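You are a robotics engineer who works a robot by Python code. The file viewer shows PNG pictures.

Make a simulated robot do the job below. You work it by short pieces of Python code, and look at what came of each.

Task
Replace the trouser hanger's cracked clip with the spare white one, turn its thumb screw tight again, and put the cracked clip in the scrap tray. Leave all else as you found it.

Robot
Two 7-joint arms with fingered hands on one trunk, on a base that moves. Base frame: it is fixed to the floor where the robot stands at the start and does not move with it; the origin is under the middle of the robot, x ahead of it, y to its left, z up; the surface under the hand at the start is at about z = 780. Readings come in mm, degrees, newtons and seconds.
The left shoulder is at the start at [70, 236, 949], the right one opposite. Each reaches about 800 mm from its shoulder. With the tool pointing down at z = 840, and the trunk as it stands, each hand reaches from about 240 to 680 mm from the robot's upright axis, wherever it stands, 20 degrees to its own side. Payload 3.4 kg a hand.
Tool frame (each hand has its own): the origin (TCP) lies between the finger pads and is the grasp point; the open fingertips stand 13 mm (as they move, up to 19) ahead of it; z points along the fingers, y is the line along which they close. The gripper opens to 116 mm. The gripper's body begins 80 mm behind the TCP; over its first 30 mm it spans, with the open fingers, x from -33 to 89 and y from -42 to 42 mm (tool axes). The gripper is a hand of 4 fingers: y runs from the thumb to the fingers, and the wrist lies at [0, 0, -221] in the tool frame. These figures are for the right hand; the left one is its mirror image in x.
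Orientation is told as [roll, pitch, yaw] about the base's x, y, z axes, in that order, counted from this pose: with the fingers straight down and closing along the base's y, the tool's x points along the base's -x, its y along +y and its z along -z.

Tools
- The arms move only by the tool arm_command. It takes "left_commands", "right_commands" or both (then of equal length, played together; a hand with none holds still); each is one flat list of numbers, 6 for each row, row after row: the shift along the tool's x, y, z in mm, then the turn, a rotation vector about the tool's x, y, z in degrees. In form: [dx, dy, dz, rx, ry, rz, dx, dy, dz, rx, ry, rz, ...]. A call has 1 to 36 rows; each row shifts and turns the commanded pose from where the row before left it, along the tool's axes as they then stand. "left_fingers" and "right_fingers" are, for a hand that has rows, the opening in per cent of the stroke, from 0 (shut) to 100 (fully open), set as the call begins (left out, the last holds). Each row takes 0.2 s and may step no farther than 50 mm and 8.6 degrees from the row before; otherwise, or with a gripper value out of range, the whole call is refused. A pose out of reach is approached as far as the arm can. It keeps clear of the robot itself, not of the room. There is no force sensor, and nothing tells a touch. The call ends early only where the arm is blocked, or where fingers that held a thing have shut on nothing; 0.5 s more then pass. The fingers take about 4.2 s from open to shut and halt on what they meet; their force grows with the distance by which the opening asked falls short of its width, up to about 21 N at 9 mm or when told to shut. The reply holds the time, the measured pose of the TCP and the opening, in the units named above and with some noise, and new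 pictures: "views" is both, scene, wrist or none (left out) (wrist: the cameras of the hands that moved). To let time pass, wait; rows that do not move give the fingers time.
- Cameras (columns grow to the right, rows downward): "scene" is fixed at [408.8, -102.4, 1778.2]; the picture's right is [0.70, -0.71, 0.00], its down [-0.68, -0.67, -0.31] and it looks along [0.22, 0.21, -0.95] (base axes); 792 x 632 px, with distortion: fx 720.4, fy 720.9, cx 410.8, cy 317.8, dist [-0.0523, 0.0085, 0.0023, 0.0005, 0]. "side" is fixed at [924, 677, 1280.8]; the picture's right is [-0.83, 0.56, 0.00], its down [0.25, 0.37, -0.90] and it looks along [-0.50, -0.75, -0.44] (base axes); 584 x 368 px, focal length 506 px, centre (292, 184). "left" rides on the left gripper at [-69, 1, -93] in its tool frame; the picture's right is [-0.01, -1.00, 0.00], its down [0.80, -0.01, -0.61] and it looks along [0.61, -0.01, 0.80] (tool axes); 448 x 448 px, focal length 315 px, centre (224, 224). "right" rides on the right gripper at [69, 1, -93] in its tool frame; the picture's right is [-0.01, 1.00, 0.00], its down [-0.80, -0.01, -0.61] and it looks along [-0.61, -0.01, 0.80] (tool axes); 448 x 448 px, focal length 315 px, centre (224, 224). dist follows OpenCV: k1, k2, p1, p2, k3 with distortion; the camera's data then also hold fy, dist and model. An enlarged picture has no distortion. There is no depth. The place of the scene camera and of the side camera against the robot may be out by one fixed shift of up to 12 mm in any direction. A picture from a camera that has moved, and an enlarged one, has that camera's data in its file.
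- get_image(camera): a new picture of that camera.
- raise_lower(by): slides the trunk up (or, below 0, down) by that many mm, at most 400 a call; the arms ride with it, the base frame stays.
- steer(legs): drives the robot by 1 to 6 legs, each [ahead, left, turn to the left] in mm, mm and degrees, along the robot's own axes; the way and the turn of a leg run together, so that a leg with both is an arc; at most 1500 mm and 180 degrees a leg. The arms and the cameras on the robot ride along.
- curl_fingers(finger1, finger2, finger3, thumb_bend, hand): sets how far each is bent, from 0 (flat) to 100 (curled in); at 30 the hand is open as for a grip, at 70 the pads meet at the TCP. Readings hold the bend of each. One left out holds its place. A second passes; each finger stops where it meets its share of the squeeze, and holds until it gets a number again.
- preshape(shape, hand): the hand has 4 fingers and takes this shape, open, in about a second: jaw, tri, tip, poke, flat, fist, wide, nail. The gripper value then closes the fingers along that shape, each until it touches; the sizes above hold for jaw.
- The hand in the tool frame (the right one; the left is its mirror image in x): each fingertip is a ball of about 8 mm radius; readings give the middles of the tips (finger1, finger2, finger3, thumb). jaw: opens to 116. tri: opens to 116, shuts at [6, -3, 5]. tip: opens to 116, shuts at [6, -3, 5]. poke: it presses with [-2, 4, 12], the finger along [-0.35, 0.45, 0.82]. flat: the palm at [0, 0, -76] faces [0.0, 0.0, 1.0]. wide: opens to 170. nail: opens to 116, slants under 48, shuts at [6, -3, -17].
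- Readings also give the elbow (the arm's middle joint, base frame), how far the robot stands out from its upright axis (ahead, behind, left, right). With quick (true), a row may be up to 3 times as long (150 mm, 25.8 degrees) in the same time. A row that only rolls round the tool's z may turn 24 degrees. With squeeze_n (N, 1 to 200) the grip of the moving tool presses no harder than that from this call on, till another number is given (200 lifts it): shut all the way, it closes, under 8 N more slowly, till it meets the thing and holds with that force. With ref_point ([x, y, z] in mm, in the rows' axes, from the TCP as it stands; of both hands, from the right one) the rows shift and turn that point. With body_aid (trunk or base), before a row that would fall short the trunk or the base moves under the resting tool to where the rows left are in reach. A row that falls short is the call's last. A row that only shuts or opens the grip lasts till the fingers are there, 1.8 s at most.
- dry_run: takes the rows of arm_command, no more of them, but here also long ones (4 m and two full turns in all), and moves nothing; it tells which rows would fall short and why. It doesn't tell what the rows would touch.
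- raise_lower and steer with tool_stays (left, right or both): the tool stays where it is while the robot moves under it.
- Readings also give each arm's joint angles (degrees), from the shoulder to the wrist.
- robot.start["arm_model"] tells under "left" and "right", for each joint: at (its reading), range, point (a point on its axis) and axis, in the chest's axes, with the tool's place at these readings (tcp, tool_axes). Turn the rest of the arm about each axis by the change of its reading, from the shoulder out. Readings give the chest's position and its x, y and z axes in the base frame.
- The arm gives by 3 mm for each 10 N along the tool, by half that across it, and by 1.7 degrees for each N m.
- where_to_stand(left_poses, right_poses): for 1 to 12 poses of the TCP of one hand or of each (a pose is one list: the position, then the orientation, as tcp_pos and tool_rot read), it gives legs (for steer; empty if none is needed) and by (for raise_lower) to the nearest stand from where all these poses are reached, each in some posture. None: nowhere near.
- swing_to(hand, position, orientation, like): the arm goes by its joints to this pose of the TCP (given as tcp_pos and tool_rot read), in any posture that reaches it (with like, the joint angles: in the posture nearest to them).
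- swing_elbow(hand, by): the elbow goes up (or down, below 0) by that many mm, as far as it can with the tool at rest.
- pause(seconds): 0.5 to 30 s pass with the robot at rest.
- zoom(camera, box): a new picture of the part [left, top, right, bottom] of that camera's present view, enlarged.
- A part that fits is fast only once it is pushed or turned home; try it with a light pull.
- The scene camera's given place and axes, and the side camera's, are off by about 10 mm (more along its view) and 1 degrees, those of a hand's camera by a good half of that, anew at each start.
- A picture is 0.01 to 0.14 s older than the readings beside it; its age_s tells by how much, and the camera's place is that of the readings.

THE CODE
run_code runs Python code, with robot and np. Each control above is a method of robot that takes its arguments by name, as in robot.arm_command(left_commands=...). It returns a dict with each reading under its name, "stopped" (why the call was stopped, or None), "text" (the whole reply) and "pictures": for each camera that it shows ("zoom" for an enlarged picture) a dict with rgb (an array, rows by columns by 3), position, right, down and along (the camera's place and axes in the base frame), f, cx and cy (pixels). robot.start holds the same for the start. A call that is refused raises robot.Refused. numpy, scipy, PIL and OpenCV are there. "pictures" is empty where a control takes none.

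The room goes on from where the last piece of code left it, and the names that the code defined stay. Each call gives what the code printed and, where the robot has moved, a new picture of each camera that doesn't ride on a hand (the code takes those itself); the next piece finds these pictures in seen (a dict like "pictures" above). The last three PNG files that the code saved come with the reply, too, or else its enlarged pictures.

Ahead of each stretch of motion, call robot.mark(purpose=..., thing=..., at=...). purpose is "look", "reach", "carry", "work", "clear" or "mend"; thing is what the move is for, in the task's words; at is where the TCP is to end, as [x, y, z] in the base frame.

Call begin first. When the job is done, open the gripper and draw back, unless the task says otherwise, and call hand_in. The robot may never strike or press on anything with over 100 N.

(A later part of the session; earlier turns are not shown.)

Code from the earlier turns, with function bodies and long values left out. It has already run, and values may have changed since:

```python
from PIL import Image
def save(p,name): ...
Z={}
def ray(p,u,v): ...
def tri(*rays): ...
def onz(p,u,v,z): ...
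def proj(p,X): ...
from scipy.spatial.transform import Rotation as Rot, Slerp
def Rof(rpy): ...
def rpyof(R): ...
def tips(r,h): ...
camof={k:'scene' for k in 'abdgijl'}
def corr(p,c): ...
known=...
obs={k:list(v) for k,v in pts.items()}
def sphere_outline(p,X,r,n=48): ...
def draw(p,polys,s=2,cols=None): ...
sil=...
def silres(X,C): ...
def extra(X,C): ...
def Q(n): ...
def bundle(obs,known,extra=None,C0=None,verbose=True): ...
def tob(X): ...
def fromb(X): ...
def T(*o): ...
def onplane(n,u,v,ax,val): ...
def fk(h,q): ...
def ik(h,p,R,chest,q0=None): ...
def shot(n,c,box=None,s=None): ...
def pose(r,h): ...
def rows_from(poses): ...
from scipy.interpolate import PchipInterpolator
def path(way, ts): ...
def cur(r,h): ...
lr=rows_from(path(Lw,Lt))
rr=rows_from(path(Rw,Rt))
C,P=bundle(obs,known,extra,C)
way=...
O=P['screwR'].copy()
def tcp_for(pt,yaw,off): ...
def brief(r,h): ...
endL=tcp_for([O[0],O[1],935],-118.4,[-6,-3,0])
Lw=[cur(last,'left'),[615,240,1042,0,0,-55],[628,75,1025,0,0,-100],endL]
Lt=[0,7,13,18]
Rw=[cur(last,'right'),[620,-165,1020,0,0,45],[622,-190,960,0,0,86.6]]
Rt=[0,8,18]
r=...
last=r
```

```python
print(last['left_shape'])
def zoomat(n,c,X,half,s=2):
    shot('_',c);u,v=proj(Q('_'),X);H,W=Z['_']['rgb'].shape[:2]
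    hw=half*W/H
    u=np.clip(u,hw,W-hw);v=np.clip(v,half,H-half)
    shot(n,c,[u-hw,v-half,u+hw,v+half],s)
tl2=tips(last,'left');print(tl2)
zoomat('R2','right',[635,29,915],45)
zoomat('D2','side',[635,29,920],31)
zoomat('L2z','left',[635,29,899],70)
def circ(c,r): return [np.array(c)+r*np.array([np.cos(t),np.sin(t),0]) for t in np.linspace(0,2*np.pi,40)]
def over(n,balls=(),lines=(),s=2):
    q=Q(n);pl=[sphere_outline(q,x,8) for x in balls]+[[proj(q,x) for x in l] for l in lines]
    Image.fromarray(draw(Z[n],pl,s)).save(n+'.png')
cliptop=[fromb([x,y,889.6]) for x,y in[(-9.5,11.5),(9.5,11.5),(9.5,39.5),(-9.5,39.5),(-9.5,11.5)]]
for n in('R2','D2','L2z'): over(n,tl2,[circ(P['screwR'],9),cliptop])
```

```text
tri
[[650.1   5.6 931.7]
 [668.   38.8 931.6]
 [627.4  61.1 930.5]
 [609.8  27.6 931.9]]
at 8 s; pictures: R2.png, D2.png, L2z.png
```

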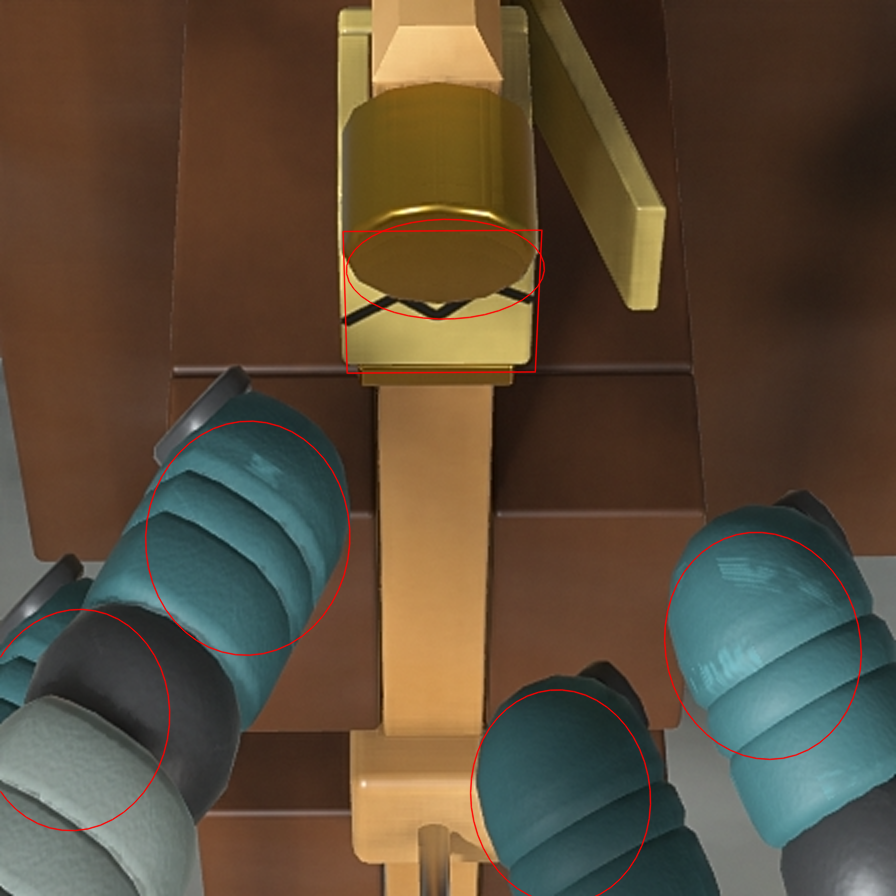

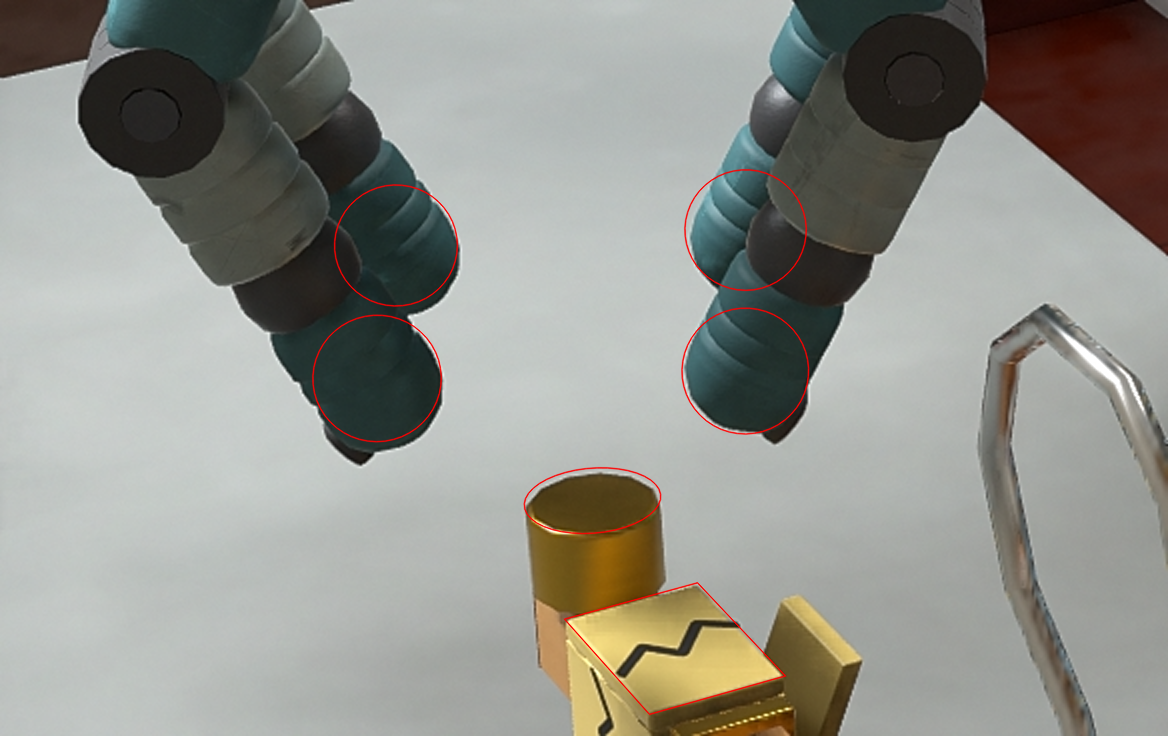

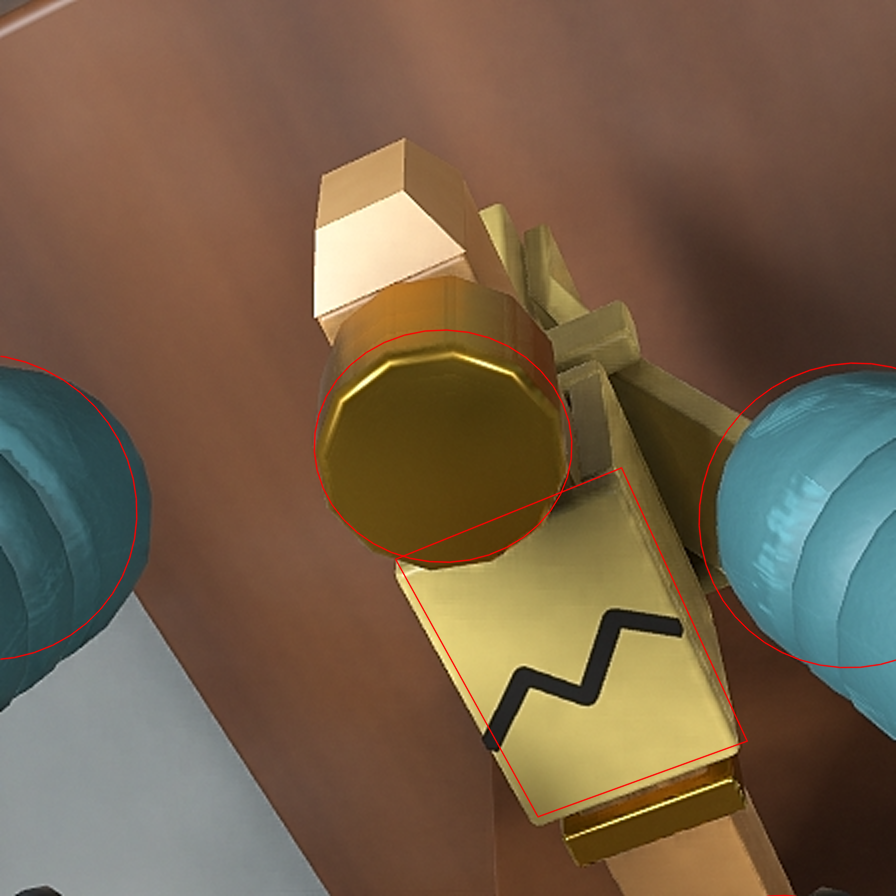

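```python
obs['screwR']+=[('R2',440/2,250/2,.5),('L2z',443/2,456/2,.5)]
obs['crk_far_out'].append(('L2z',395/2,566/2));obs['crk_far_in']+=[('L2z',534/2,826/2),('R2',342/2,366/2)];obs['crk_near_in']+=[('L2z',741/2,751/2),('R2',532/2,366/2)]
obs['hole'].append(('L2',775/2,255/2));obs['boardA'].append(('L2',250/2,232/2))
known+=[('D2',tl2[i],u/2,v/2,.7) for i,(u,v) in enumerate([(398,254),(378,387),(747,370),(751,232)])]+[('R2',tl2[i],u/2,v/2,.9) for i,(u,v) in [(0,(245,508)),(3,(767,619)),(2,(566,781))]]
sil+=[('L2z',tl2[0],[(151,505),(100,402),(10,366)]),('L2z',tl2[3],[(717,520),(770,405),(865,371)])]
C,P=bundle(obs,known,extra,C);print(C)
print(np.array(silres(P,C))*.5)
d=P['screwL']-P['screwR'];print(np.linalg.norm(d),np.degrees(np.arctan2(d[1],d[0])))
print([robot.get_image(camera='left')['pictures']['left']['position'] for i in range(3)])
```

```text
known m [0.1 0.1]
known m [-1.  -0.4]
known m [-0.3  0.3]
known m [0.5 0.7]
known k [-0.7  0.3]
known k [-0.1  0.4]
known k [ 1.6 -0. ]
known k [-0.6  0.3]
known j [-2.   0.8]
known j [ 0.4 -0.7]
known l [0.8 0.5]
known l [ 0.7 -0. ]
known D2 [ 0.2 -0.5]
known D2 [ 0.4 -0.4]
known D2 [0.3 0.7]
known D2 [-0.3  0.2]
known R2 [0.4 1.1]
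known R2 [-0.4  0.9]
known R2 [-0.4 -0.2]
screwR [635.7  28.5 899.4] [0.5 0.1 1.  0.9 0.6 0.3]
screwL [654.  328.3 899.7] [0.3 0.1 0.3]
hole [535.3  99.6 803.2] [0.9 0.7 0.9 0.6]
crk_far_in [647.6  67.5 890.3] [0.7 0.2 0.5 0.1 0.1]
crk_near_in [628.7  68.8 889.9] [0.7 0.6 0.1 0.2 0.5]
crk_far_out [645.5  39.3 890.7] [0.3 0.2 0.1 0.1]
crk_near_out [627.3  40.5 890.2] [0.5 0.4 0.4]
sp_far_in [550.9 215.6 863.9] [0.2 0.2]
sp_near_in [532.3 216.9 863.9] [0. 0.]
sp_far_out [549.6 188.4 862.8] [0.1 0.1]
sp_near_out [530.9 189.2 862.9] [0. 0.]
boardA [704.    6.3 790.3] [1.1 0.4 1.4 1.3 0.5]
boardB [485.3  17.4 789.7] [1.1 0.8 1.3]
boardC [505.8 355.6 789.6] [0.6 0.7 0.7]
estop [130.1 121.1 224.6] [0.1 0.1]
postNL [532.1 245.2 864.2] [0.1 0.1]
L_far_out [663.4 316.4 890.1] [0.9 0.7 1.3]
L_near_in [642.4 289.6 890.9] [0.3 0.6 0.7]
tabcorner [461.2 609.5 777.6] [1.7 1.7]
{'scene': array([ 8.9, 13.7,  3.6, -0.2,  0.9,  0.7]), 'side': array([-3. , -6.5,  4. ,  0.1, -0.5,  0.2]), 'right': array([-5.4, -1.1, 13.3, -0.2, -0.2, -0.2]), 'left': array([ 1.7, -4.9,  2.6,  0.1,  0.3,  0. ])}
[-0.6 -0.1 -0.  -0.1 -0.1 -0.1  0.  -0.7 -0.1  0.1  0.4 -0.5 -0.2 -0.4  0.7 -0.4  0.1 -0.4  0.1  0.4  0.5  0.1  0.6  0.3  0.1 -0.3 -0.5 -0.3 -0.2]
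300.44639773751175 86.50397828151911
[array([ 606.8,  -28.3, 1031.4]), array([ 606.8,  -28.3, 1031.4]), array([ 606.8,  -28.3, 1031.4])]
at 8 s; pictures: none, as the robot has not moved
```

```python
O=P['screwR'].copy();O[2]=0
yawb=-3.5;Rb=Rot.from_euler('z',yawb,degrees=True).as_matrix()
PIN=np.array([-19,0,5.])
endL=tcp_for([O[0],O[1],898.0],-118.5,PIN)
robot.mark(purpose='reach',thing='thumb screw',at=endL[:3])
r=robot.curl_fingers(finger2=15,finger3=15,hand='left');brief(r,'left')
c0=(np.array(cur(r,'left'))+cur(last,'left'))/2
mid=list(endL);mid[2]+=16
r=robot.arm_command(left_commands=rows_from(path([c0,mid,endL],[0,3,6])));last=r
print(np.array(endL));brief(r,'left')
def lookscrew(r,ztop=899.4):
    t=tips(r,'left');X=[O[0],O[1],ztop]
    zoomat('R3','right',X,38);zoomat('D3','side',X,26);zoomat('L3','left',X,75)
    cliptop=[fromb([x,y,890.2]) for x,y in[(-9.5,11.5),(9.5,11.5),(9.5,39.5),(-9.5,39.5),(-9.5,11.5)]]
    for n in('R3','D3','L3'): over(n,t[[0,3]],[circ(X,9)])
    print('pinch',tob(t[0]),tob(t[3]),tob((t[0]+t[3])/2))
lookscrew(r)
```

```text
9.6 None left [638.8, 33.6, 936.8] [-0.4, -0.1, -118.5] open 31.3 bend [60.0, 33.0, 33.0, 60.0] 
 tips [[-19.1, 23.2, 4.7], [18.7, 61.0, 2.9], [19.1, -61.0, 2.8], [-19.0, -22.8, 4.8]] 
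 q [127.0, 2.4, -102.4, 66.3, -52.0, 96.1, -146.5] elbow [475.4, 291.2, 1109.9] chest [184.1, 68.7, 950.1]
[ 644.8   45.1  903.     0.     0.  -118.5]
11.4 None left [644.2, 44.7, 902.2] [0.2, 0.2, -118.4] open 31.3 bend [60.0, 17.0, 16.0, 60.0] 
 tips [[-19.1, 23.2, 4.7], [19.2, 78.6, -0.5], [19.2, -78.2, -2.1], [-19.0, -22.8, 4.8]] 
 q [125.6, 5.5, -105.6, 72.7, -53.4, 90.7, -145.9] elbow [482.4, 305.5, 1102.7] chest [185.4, 68.3, 949.4]
pinch [ 20.5 -10.3 897.5] [-21.2   9.1 897.3] [ -0.3  -0.6 897.4]
at 11 s; pictures: scene, side, R3.png, D3.png, L3.png
```

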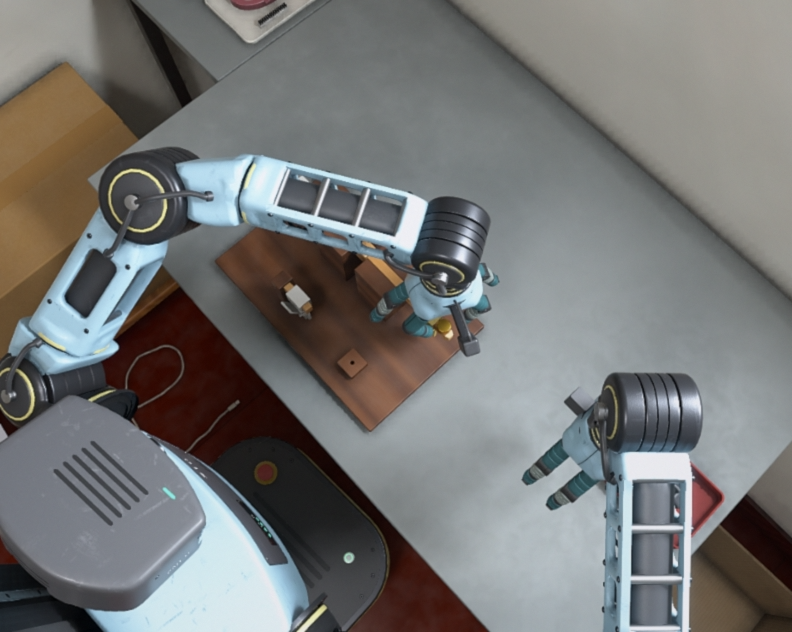

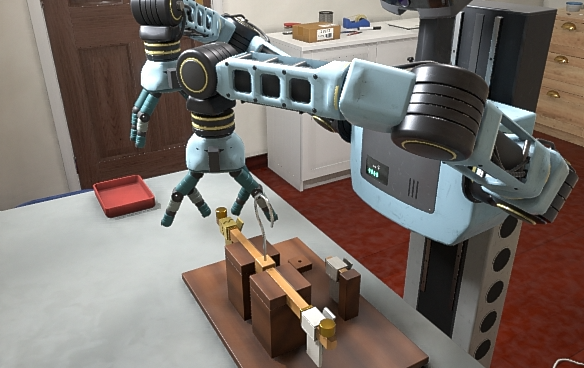

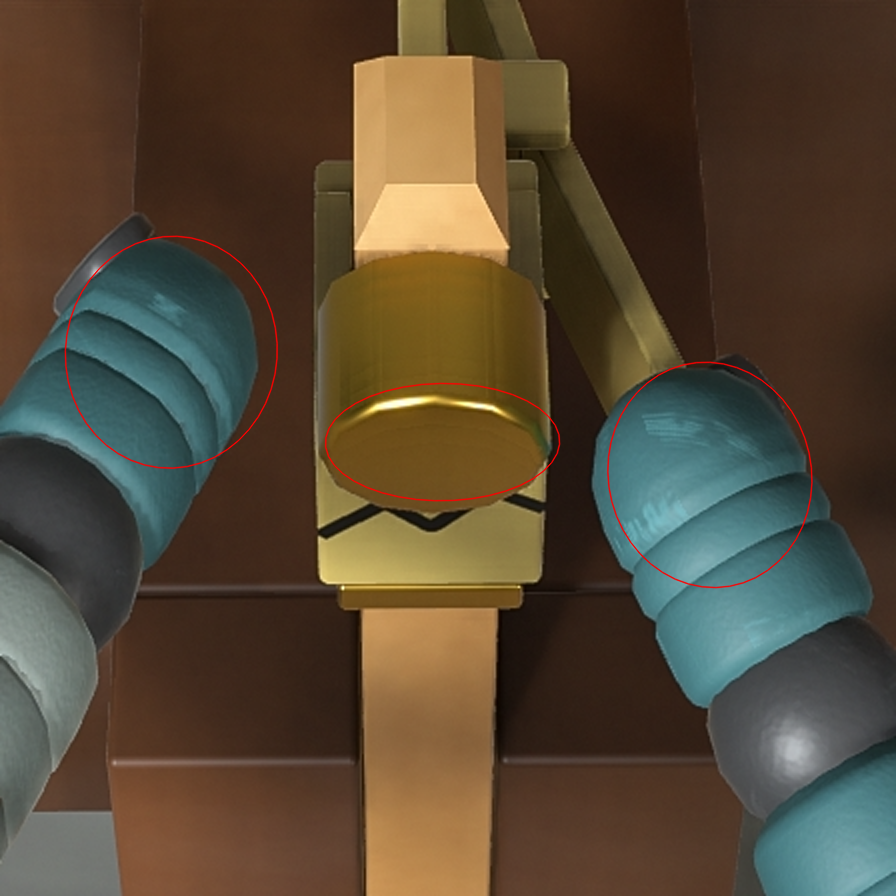

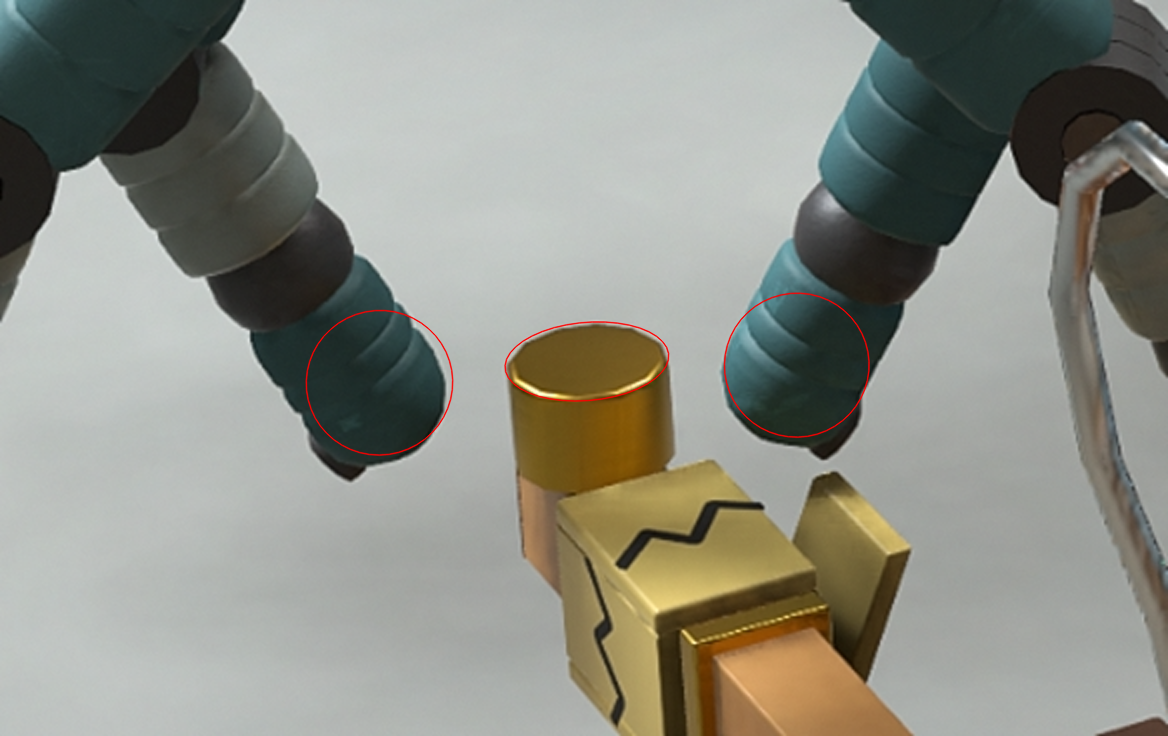

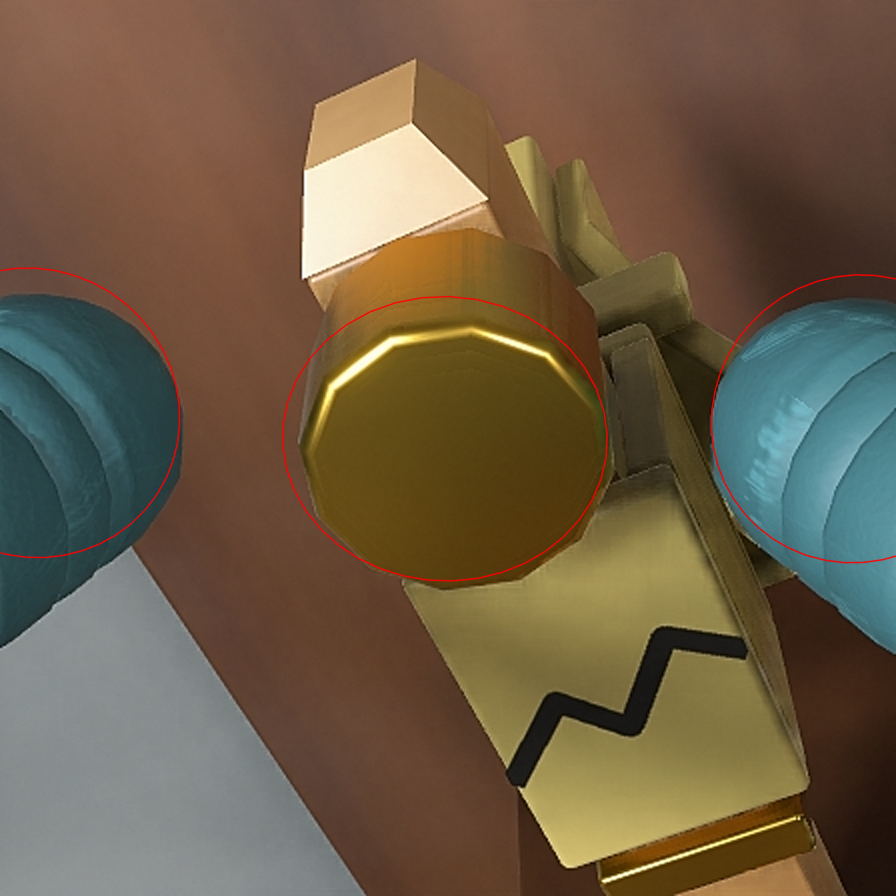

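```python
Z['D_tight']=Z['D3'];camof['D_tight']='side';Z['R_tight']=Z['R3'];camof['R_tight']='right'
robot.mark(purpose='work',thing='thumb screw',at=last['left_tcp_pos'])
r=robot.curl_fingers(finger1=70,thumb_bend=70,hand='left');last=r;brief(r,'left');print(r['text'][:200])
lookscrew(r)
```

```text
12.8 None left [644.2, 45.0, 901.9] [0.3, 0.3, -118.5] open 14.0 bend [60.0, 15.0, 15.0, 72.0] 
 tips [[-19.2, 22.3, 8.1], [18.7, 79.8, -1.9], [18.8, -80.4, -2.0], [-17.6, -7.0, 3.5]] 
 q [125.7, 5.6, -105.6, 72.9, -53.5, 90.5, -145.9] elbow [480.5, 305.5, 1101.7] chest [185.3, 68.6, 949.3]
time: 12.8
left_tcp_pos: [644.2, 45.0, 901.9]
left_tool_rot: [0.3, 0.3, -118.5]
left_opening: 14.0
left_shape: fingers
left_bend: [60.0, 15.0, 15.0, 72.0]
left_fingertips: [[-19.2, 22.3, 8.1], [18.7, 
pinch [ 19.6  -9.8 893.8] [ -6.3   4.1 898.3] [  6.7  -2.9 896. ]
at 13 s; pictures: scene, side, R3.png, D3.png, L3.png
```

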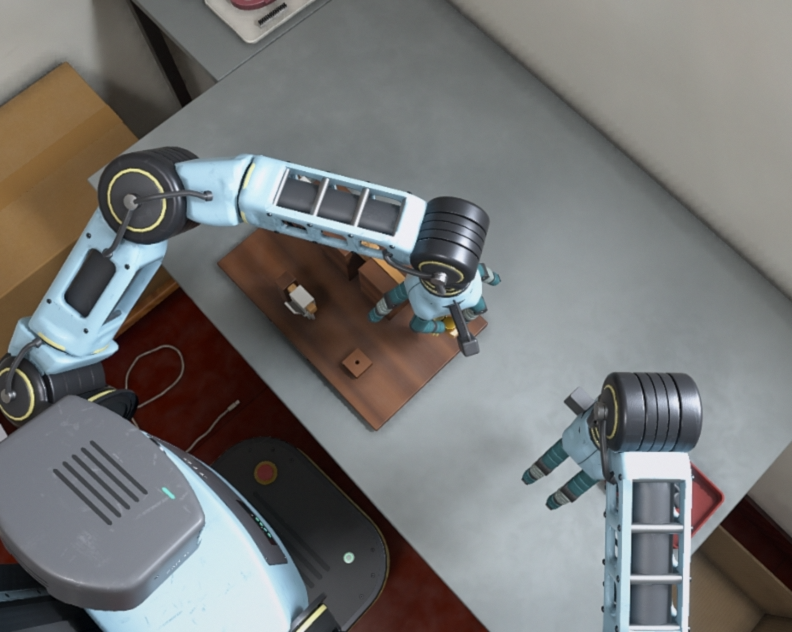

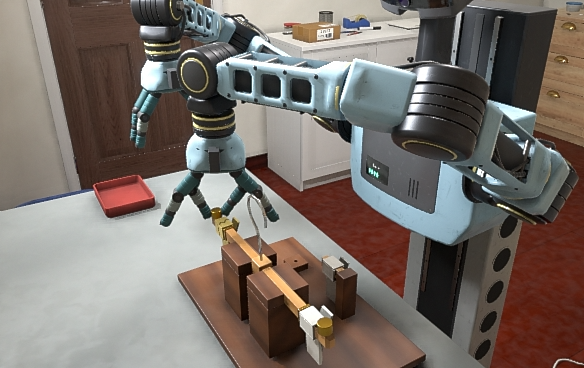

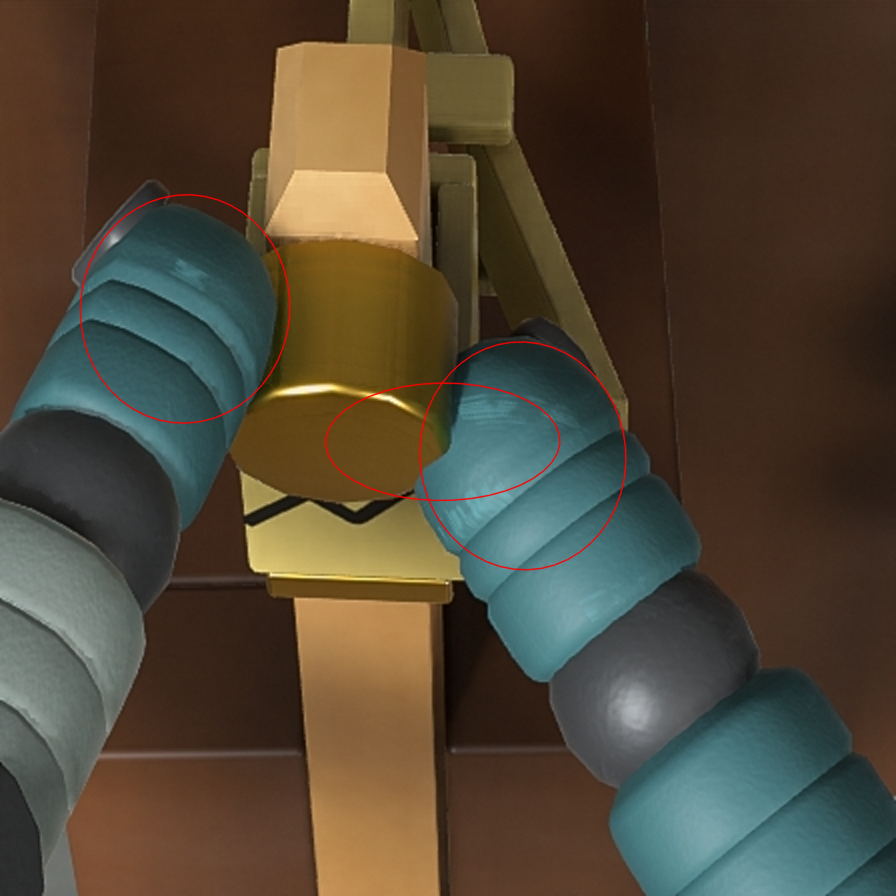

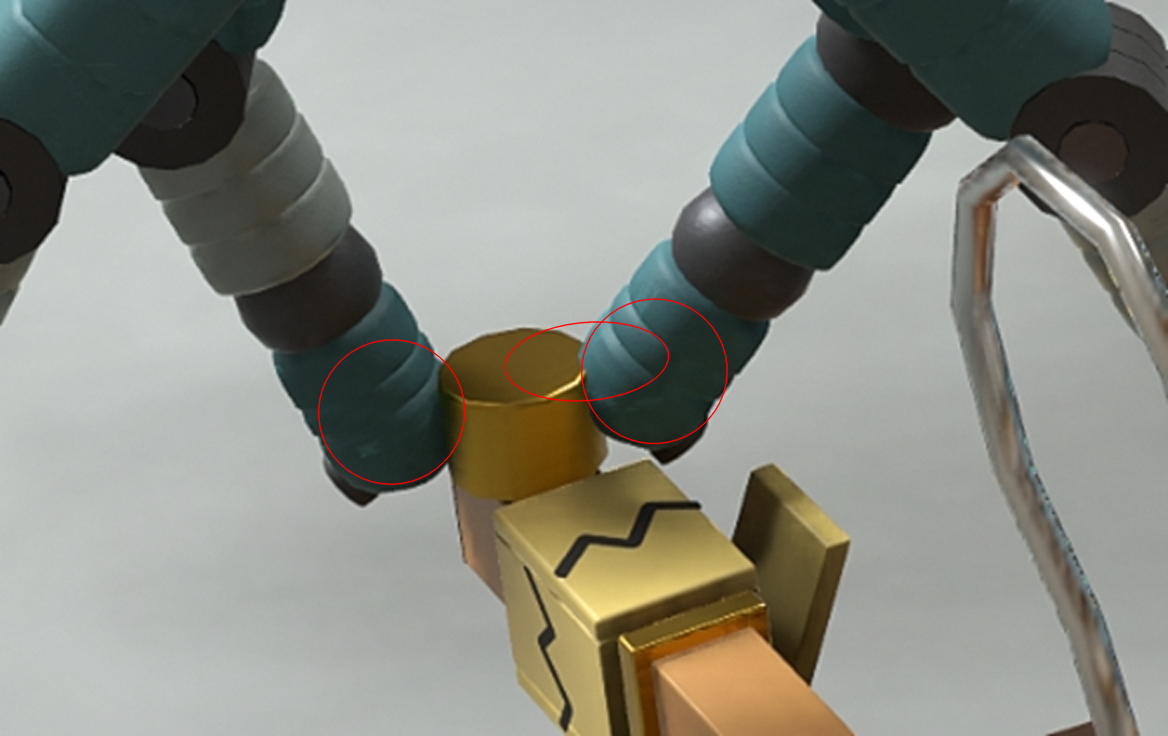

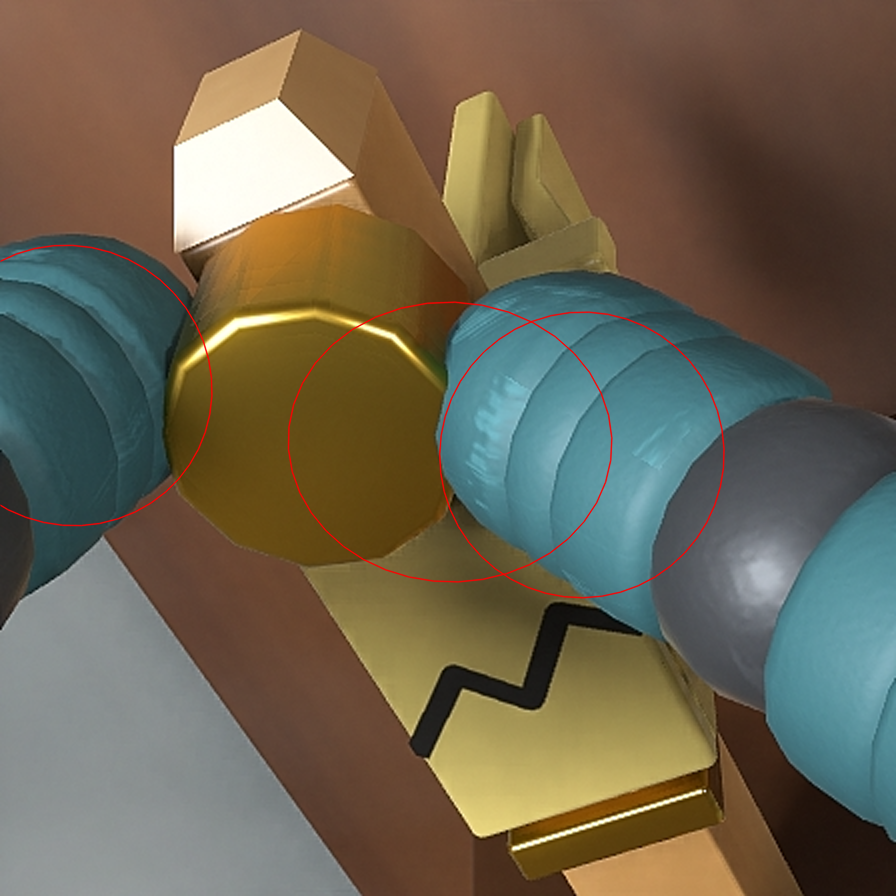

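```python
robot.mark(purpose='mend',thing='thumb screw',at=last['left_tcp_pos'])
r=robot.curl_fingers(finger1=57,thumb_bend=61,hand='left');last=r;brief(r,'left')
lookscrew(r)
```

```text
13.9 None left [644.3, 44.9, 901.9] [0.4, 0.3, -118.5] open 35.4 bend [56.0, 15.0, 15.0, 61.0] 
 tips [[-18.7, 29.1, 6.1], [18.7, 79.8, -1.9], [18.8, -80.4, -2.0], [-18.9, -22.6, 4.7]] 
 q [125.6, 5.6, -105.6, 72.8, -53.4, 90.6, -145.9] elbow [481.5, 303.9, 1102.9] chest [185.4, 68.3, 949.4]
pinch [ 26.1 -12.3 895.9] [-20.8   9.4 896.9] [  2.6  -1.5 896.4]
at 14 s; pictures: scene, side, R3.png, D3.png, L3.png
```

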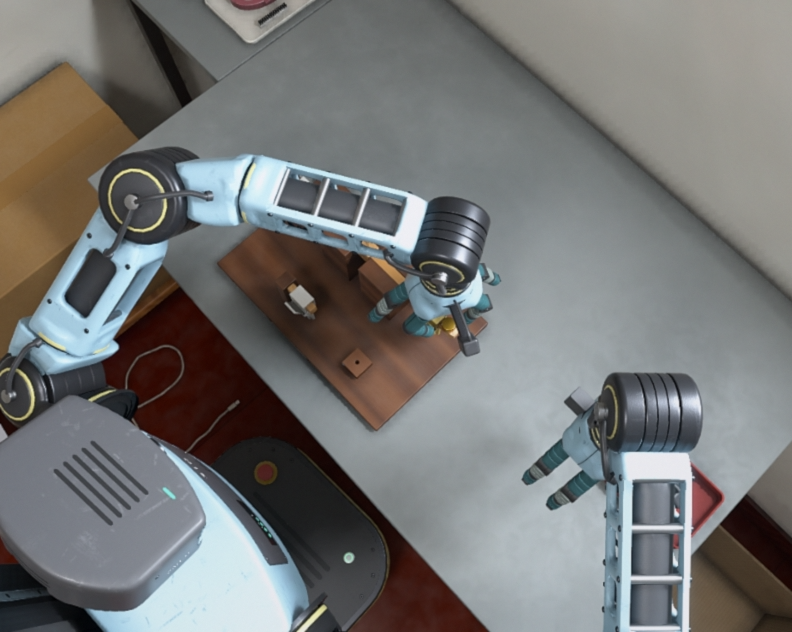

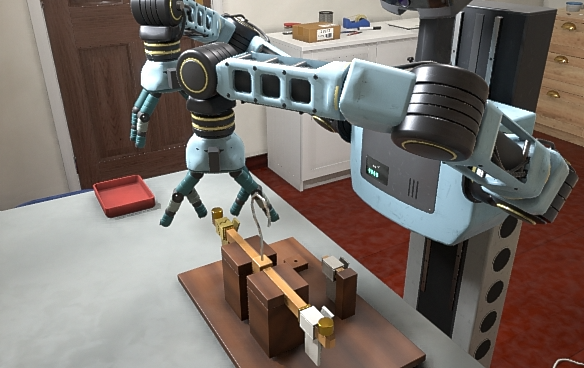

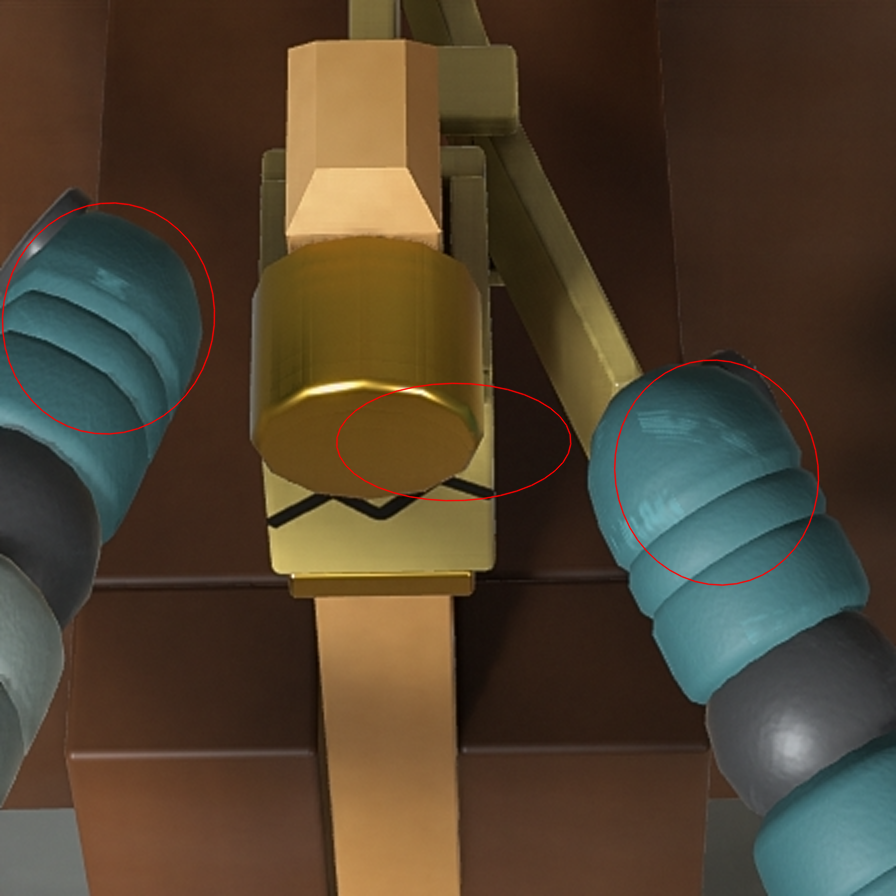

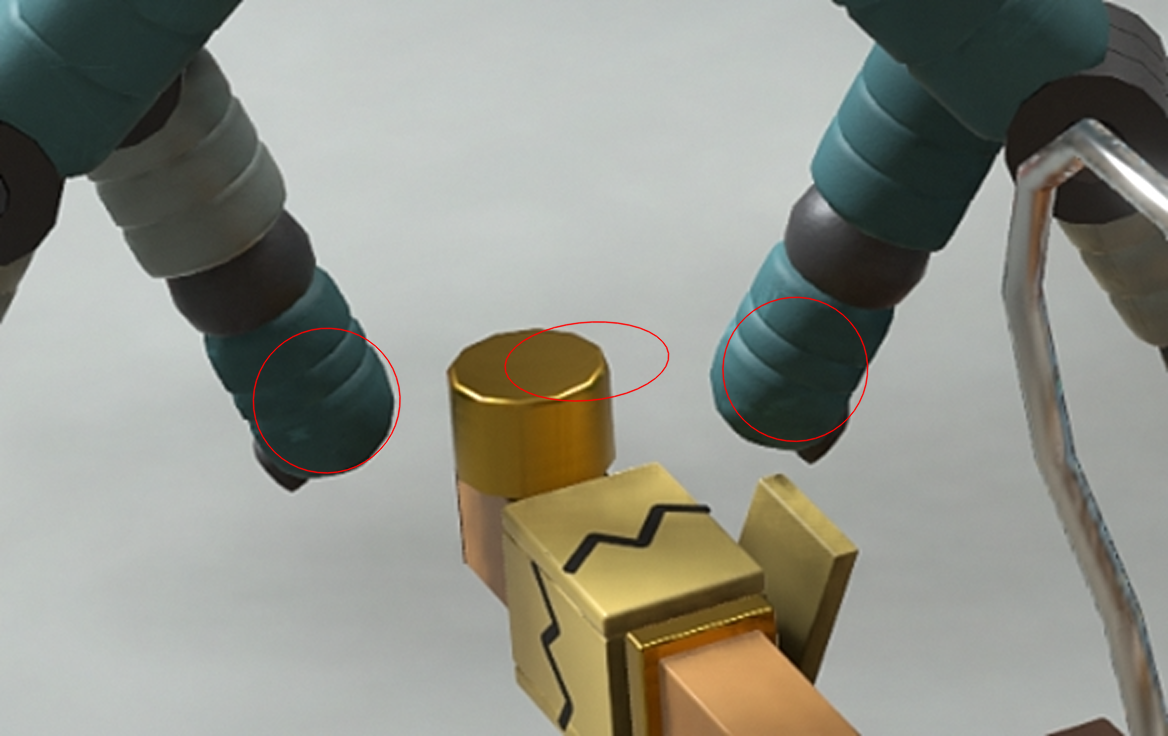

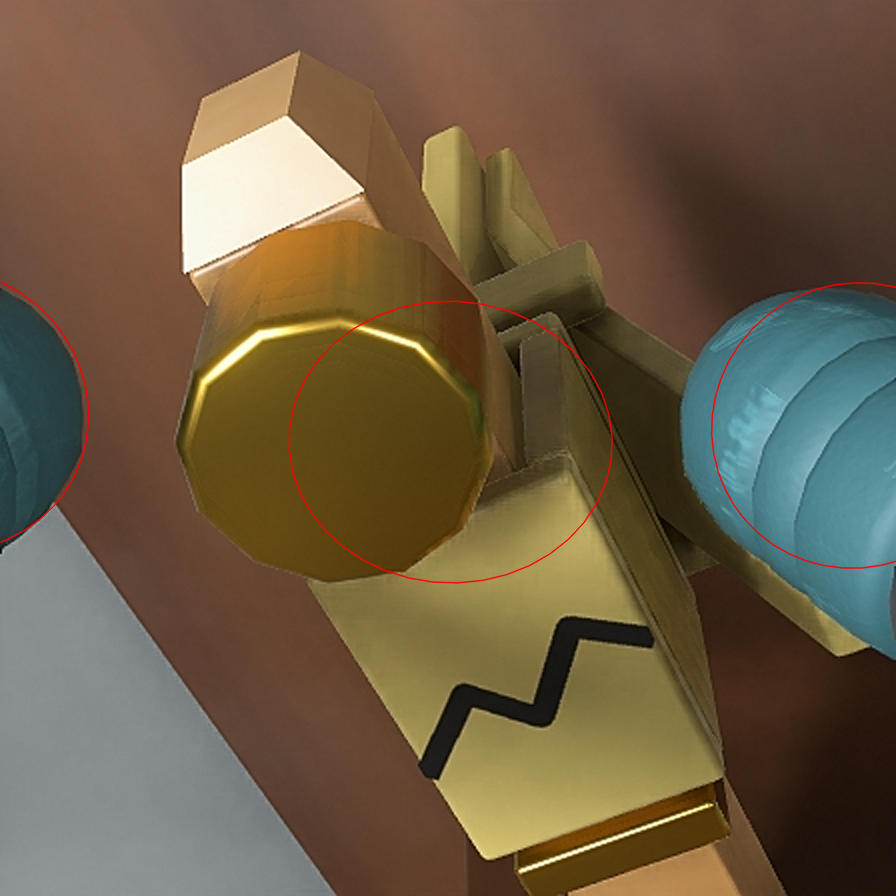

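```python
a=onz(Q('D_tight'),588/2,362/2,899.4);b=onz(Q('D3'),528/2,366.5/2,899.4);print(a,b,b-a)
print(onz(Q('L3'),335/2,447/2,899.4))
O=O+np.array([5.9,-3.1,0]);print(O)
Z['D_tight']=Z['D3'];Z['R_tight']=Z['R3']
Rl=Rof([0,0,-118.5]);dv=Rl.T@np.array([5.6,-3.0,0.6])
robot.mark(purpose='reach',thing='thumb screw',at=list(np.array(last['left_tcp_pos'])+[5.6,-3,.6]))
rv=Rot.from_matrix(Rof([.25,.25,-118.5]).T@Rl).as_rotvec(degrees=True)
r=robot.arm_command(left_commands=list(dv)+list(rv));brief(r,'left')
r=robot.curl_fingers(finger1=66,thumb_bend=66,hand='left');last=r;brief(r,'left')
lookscrew(r)
```

```text
[635.7  28.7 899.4] [641.7  25.9 899.4] [ 6.  -2.8  0. ]
[641.3  25.3 899.4]
[641.6  25.4   0. ]
14.8 None left [649.8, 41.8, 902.8] [0.1, -0.2, -118.5] open 34.9 bend [56.0, 15.0, 15.0, 61.0] 
 tips [[-19.2, 28.1, 5.4], [18.7, 79.8, -1.9], [18.8, -80.4, -2.0], [-18.9, -22.6, 4.7]] 
 q [124.9, 4.5, -105.5, 70.1, -53.3, 91.3, -147.1] elbow [483.6, 299.4, 1101.6] chest [185.3, 68.4, 949.4]
16.2 None left [650.0, 41.4, 902.6] [0.1, -0.2, -118.5] open 14.4 bend [66.0, 15.0, 15.0, 65.0] 
 tips [[-19.6, 13.2, 6.1], [18.7, 79.8, -1.9], [18.8, -80.4, -2.0], [-19.0, -15.1, 4.1]] 
 q [124.9, 4.4, -105.5, 70.1, -53.4, 91.3, -147.1] elbow [482.9, 297.5, 1099.2] chest [185.5, 68.2, 949.4]
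pinch [ 11.1  -6.8 896.6] [-14.3   5.7 898.5] [ -1.6  -0.6 897.6]
at 16 s; pictures: scene, side, R3.png, D3.png, L3.png
```

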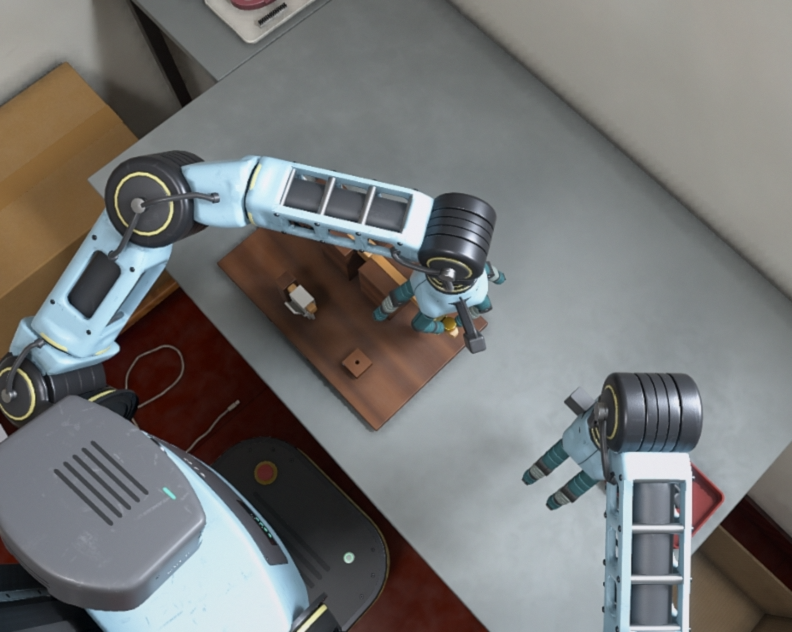

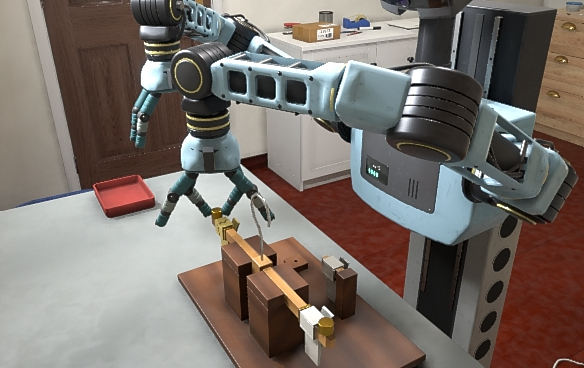

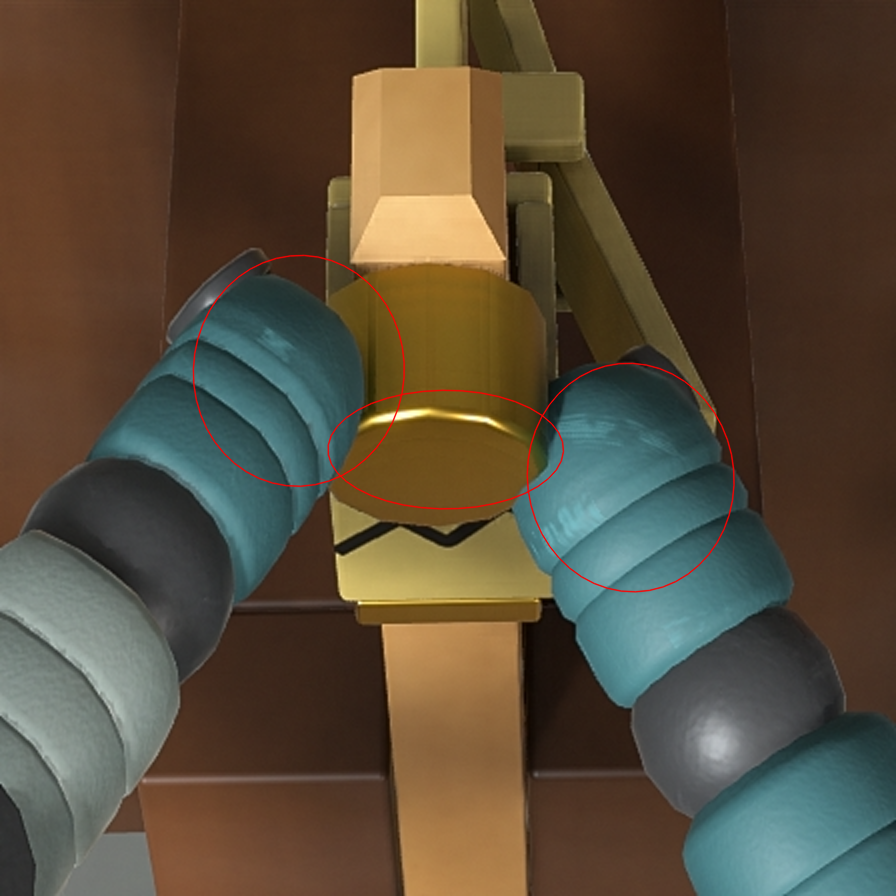

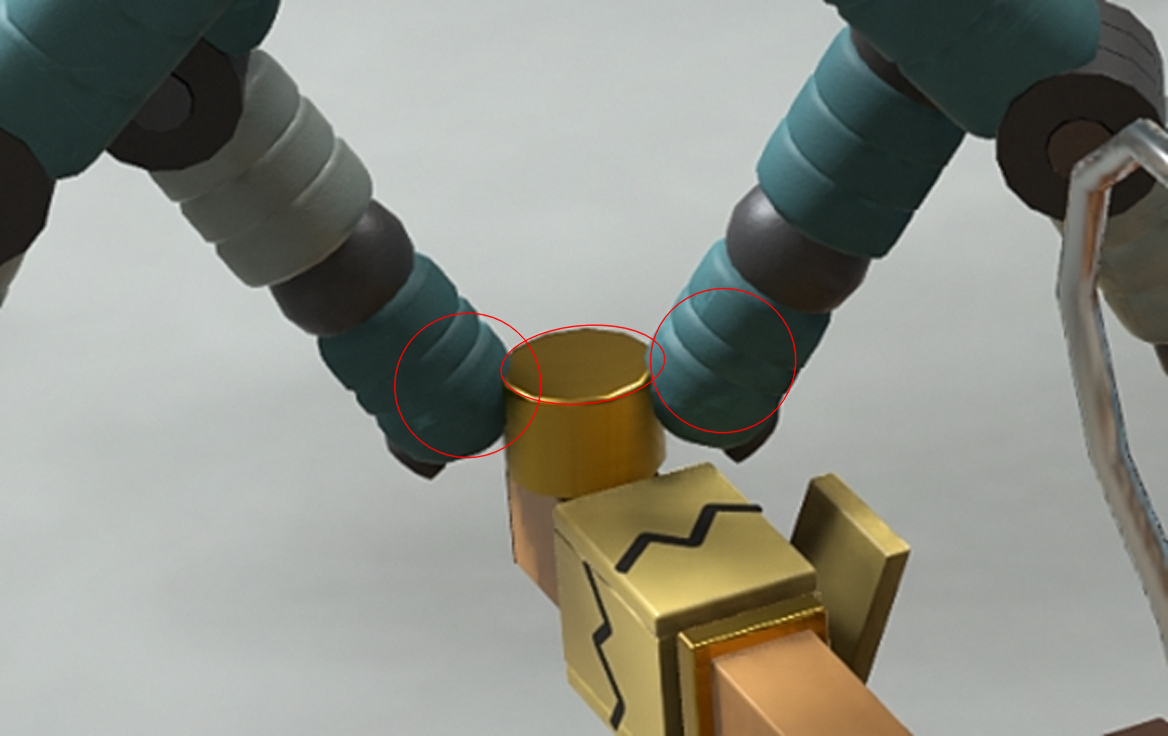

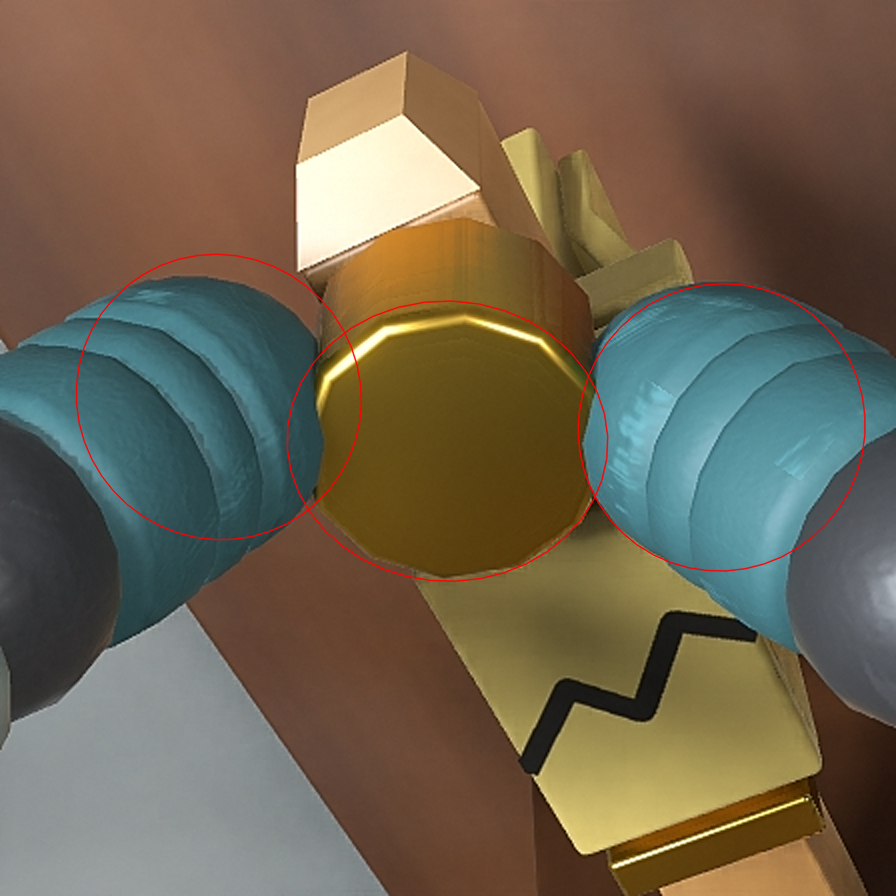

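```python
REF=[-19,-0.3,5]
def turn(deg,n,dz=0.,purpose='work'):
    global last
    p,R=pose(last,'left');c=p+R@np.array(REF);yaw=last['left_tool_rot'][2]+deg
    robot.mark(purpose=purpose,thing='thumb screw',at=tcp_for(c+[0,0,dz],yaw,REF)[:3])
    r=robot.arm_command(left_commands=[0,0,-dz/n,0,0,-deg/n]*n,ref_point=REF);last=r;brief(r,'left');return r
print(robot.dry_run(left_commands=[0,0,-.05,0,0,-13]*4,ref_point=REF)['text'])
Z['D_prev']=Z['D3'];camof['D_prev']='side'
r=turn(52,4,0.2)
lookscrew(r)
```

```text
every row is in reach
left fingertips at the last pose, as now bent (base frame): [[655.0, 31.0, 897.0], [700.0, 92.0, 904.0], [553.0, 28.0, 904.0], [628.0, 20.0, 897.0]]
Traceback (most recent call last):
  File "code22", line 10, in <module>
    r=turn(52,4,0.2)
  File "code22", line 7, in turn
    r=robot.arm_command(left_commands=[0,0,-dz/n,0,0,-deg/n]*n,ref_point=REF);last=r;brief(r,'left');return r
Refused: row 1 steps farther than a row can; nothing moved
at 16 s; pictures: scene, side
```

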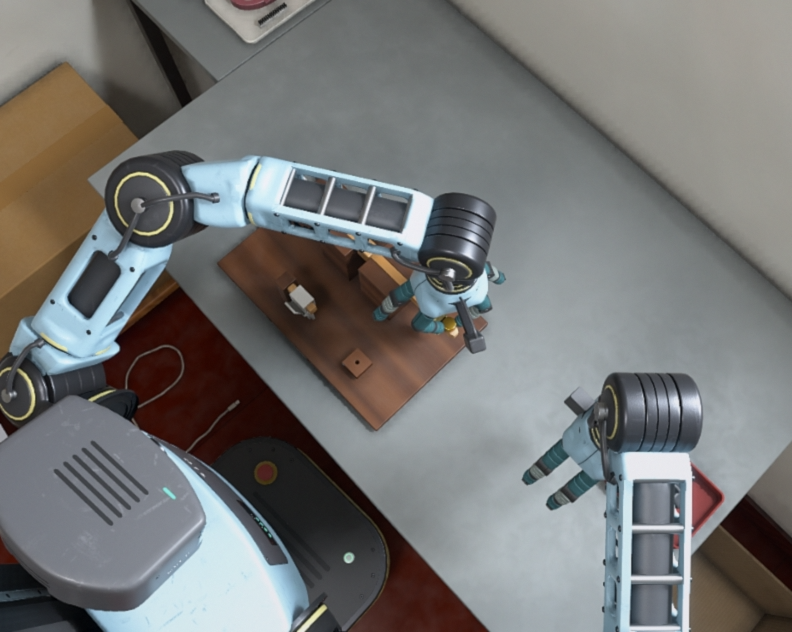

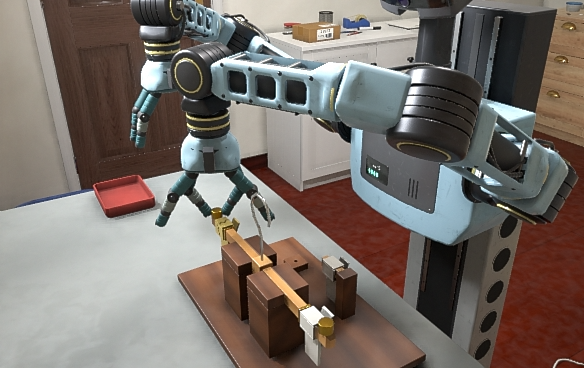

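```python
r=turn(51,6,0.2)
lookscrew(r)
```

```text
18.0 None left [635.6, 40.8, 901.6] [-0.1, -0.2, -67.5] open 10.8 bend [68.0, 15.0, 15.0, 67.0] 
 tips [[-19.6, 11.1, 3.9], [18.7, 79.8, -1.9], [18.8, -80.4, -2.0], [-19.9, -14.4, 5.1]] 
 q [131.0, 4.8, -111.8, 75.3, -46.2, 86.5, -96.3] elbow [467.0, 304.6, 1119.3] chest [185.6, 67.9, 949.8]
pinch [ 11.6   2.3 897.7] [-11.1  -9.2 896.6] [  0.3  -3.4 897.2]
at 18 s; pictures: scene, side, R3.png, D3.png, L3.png
```

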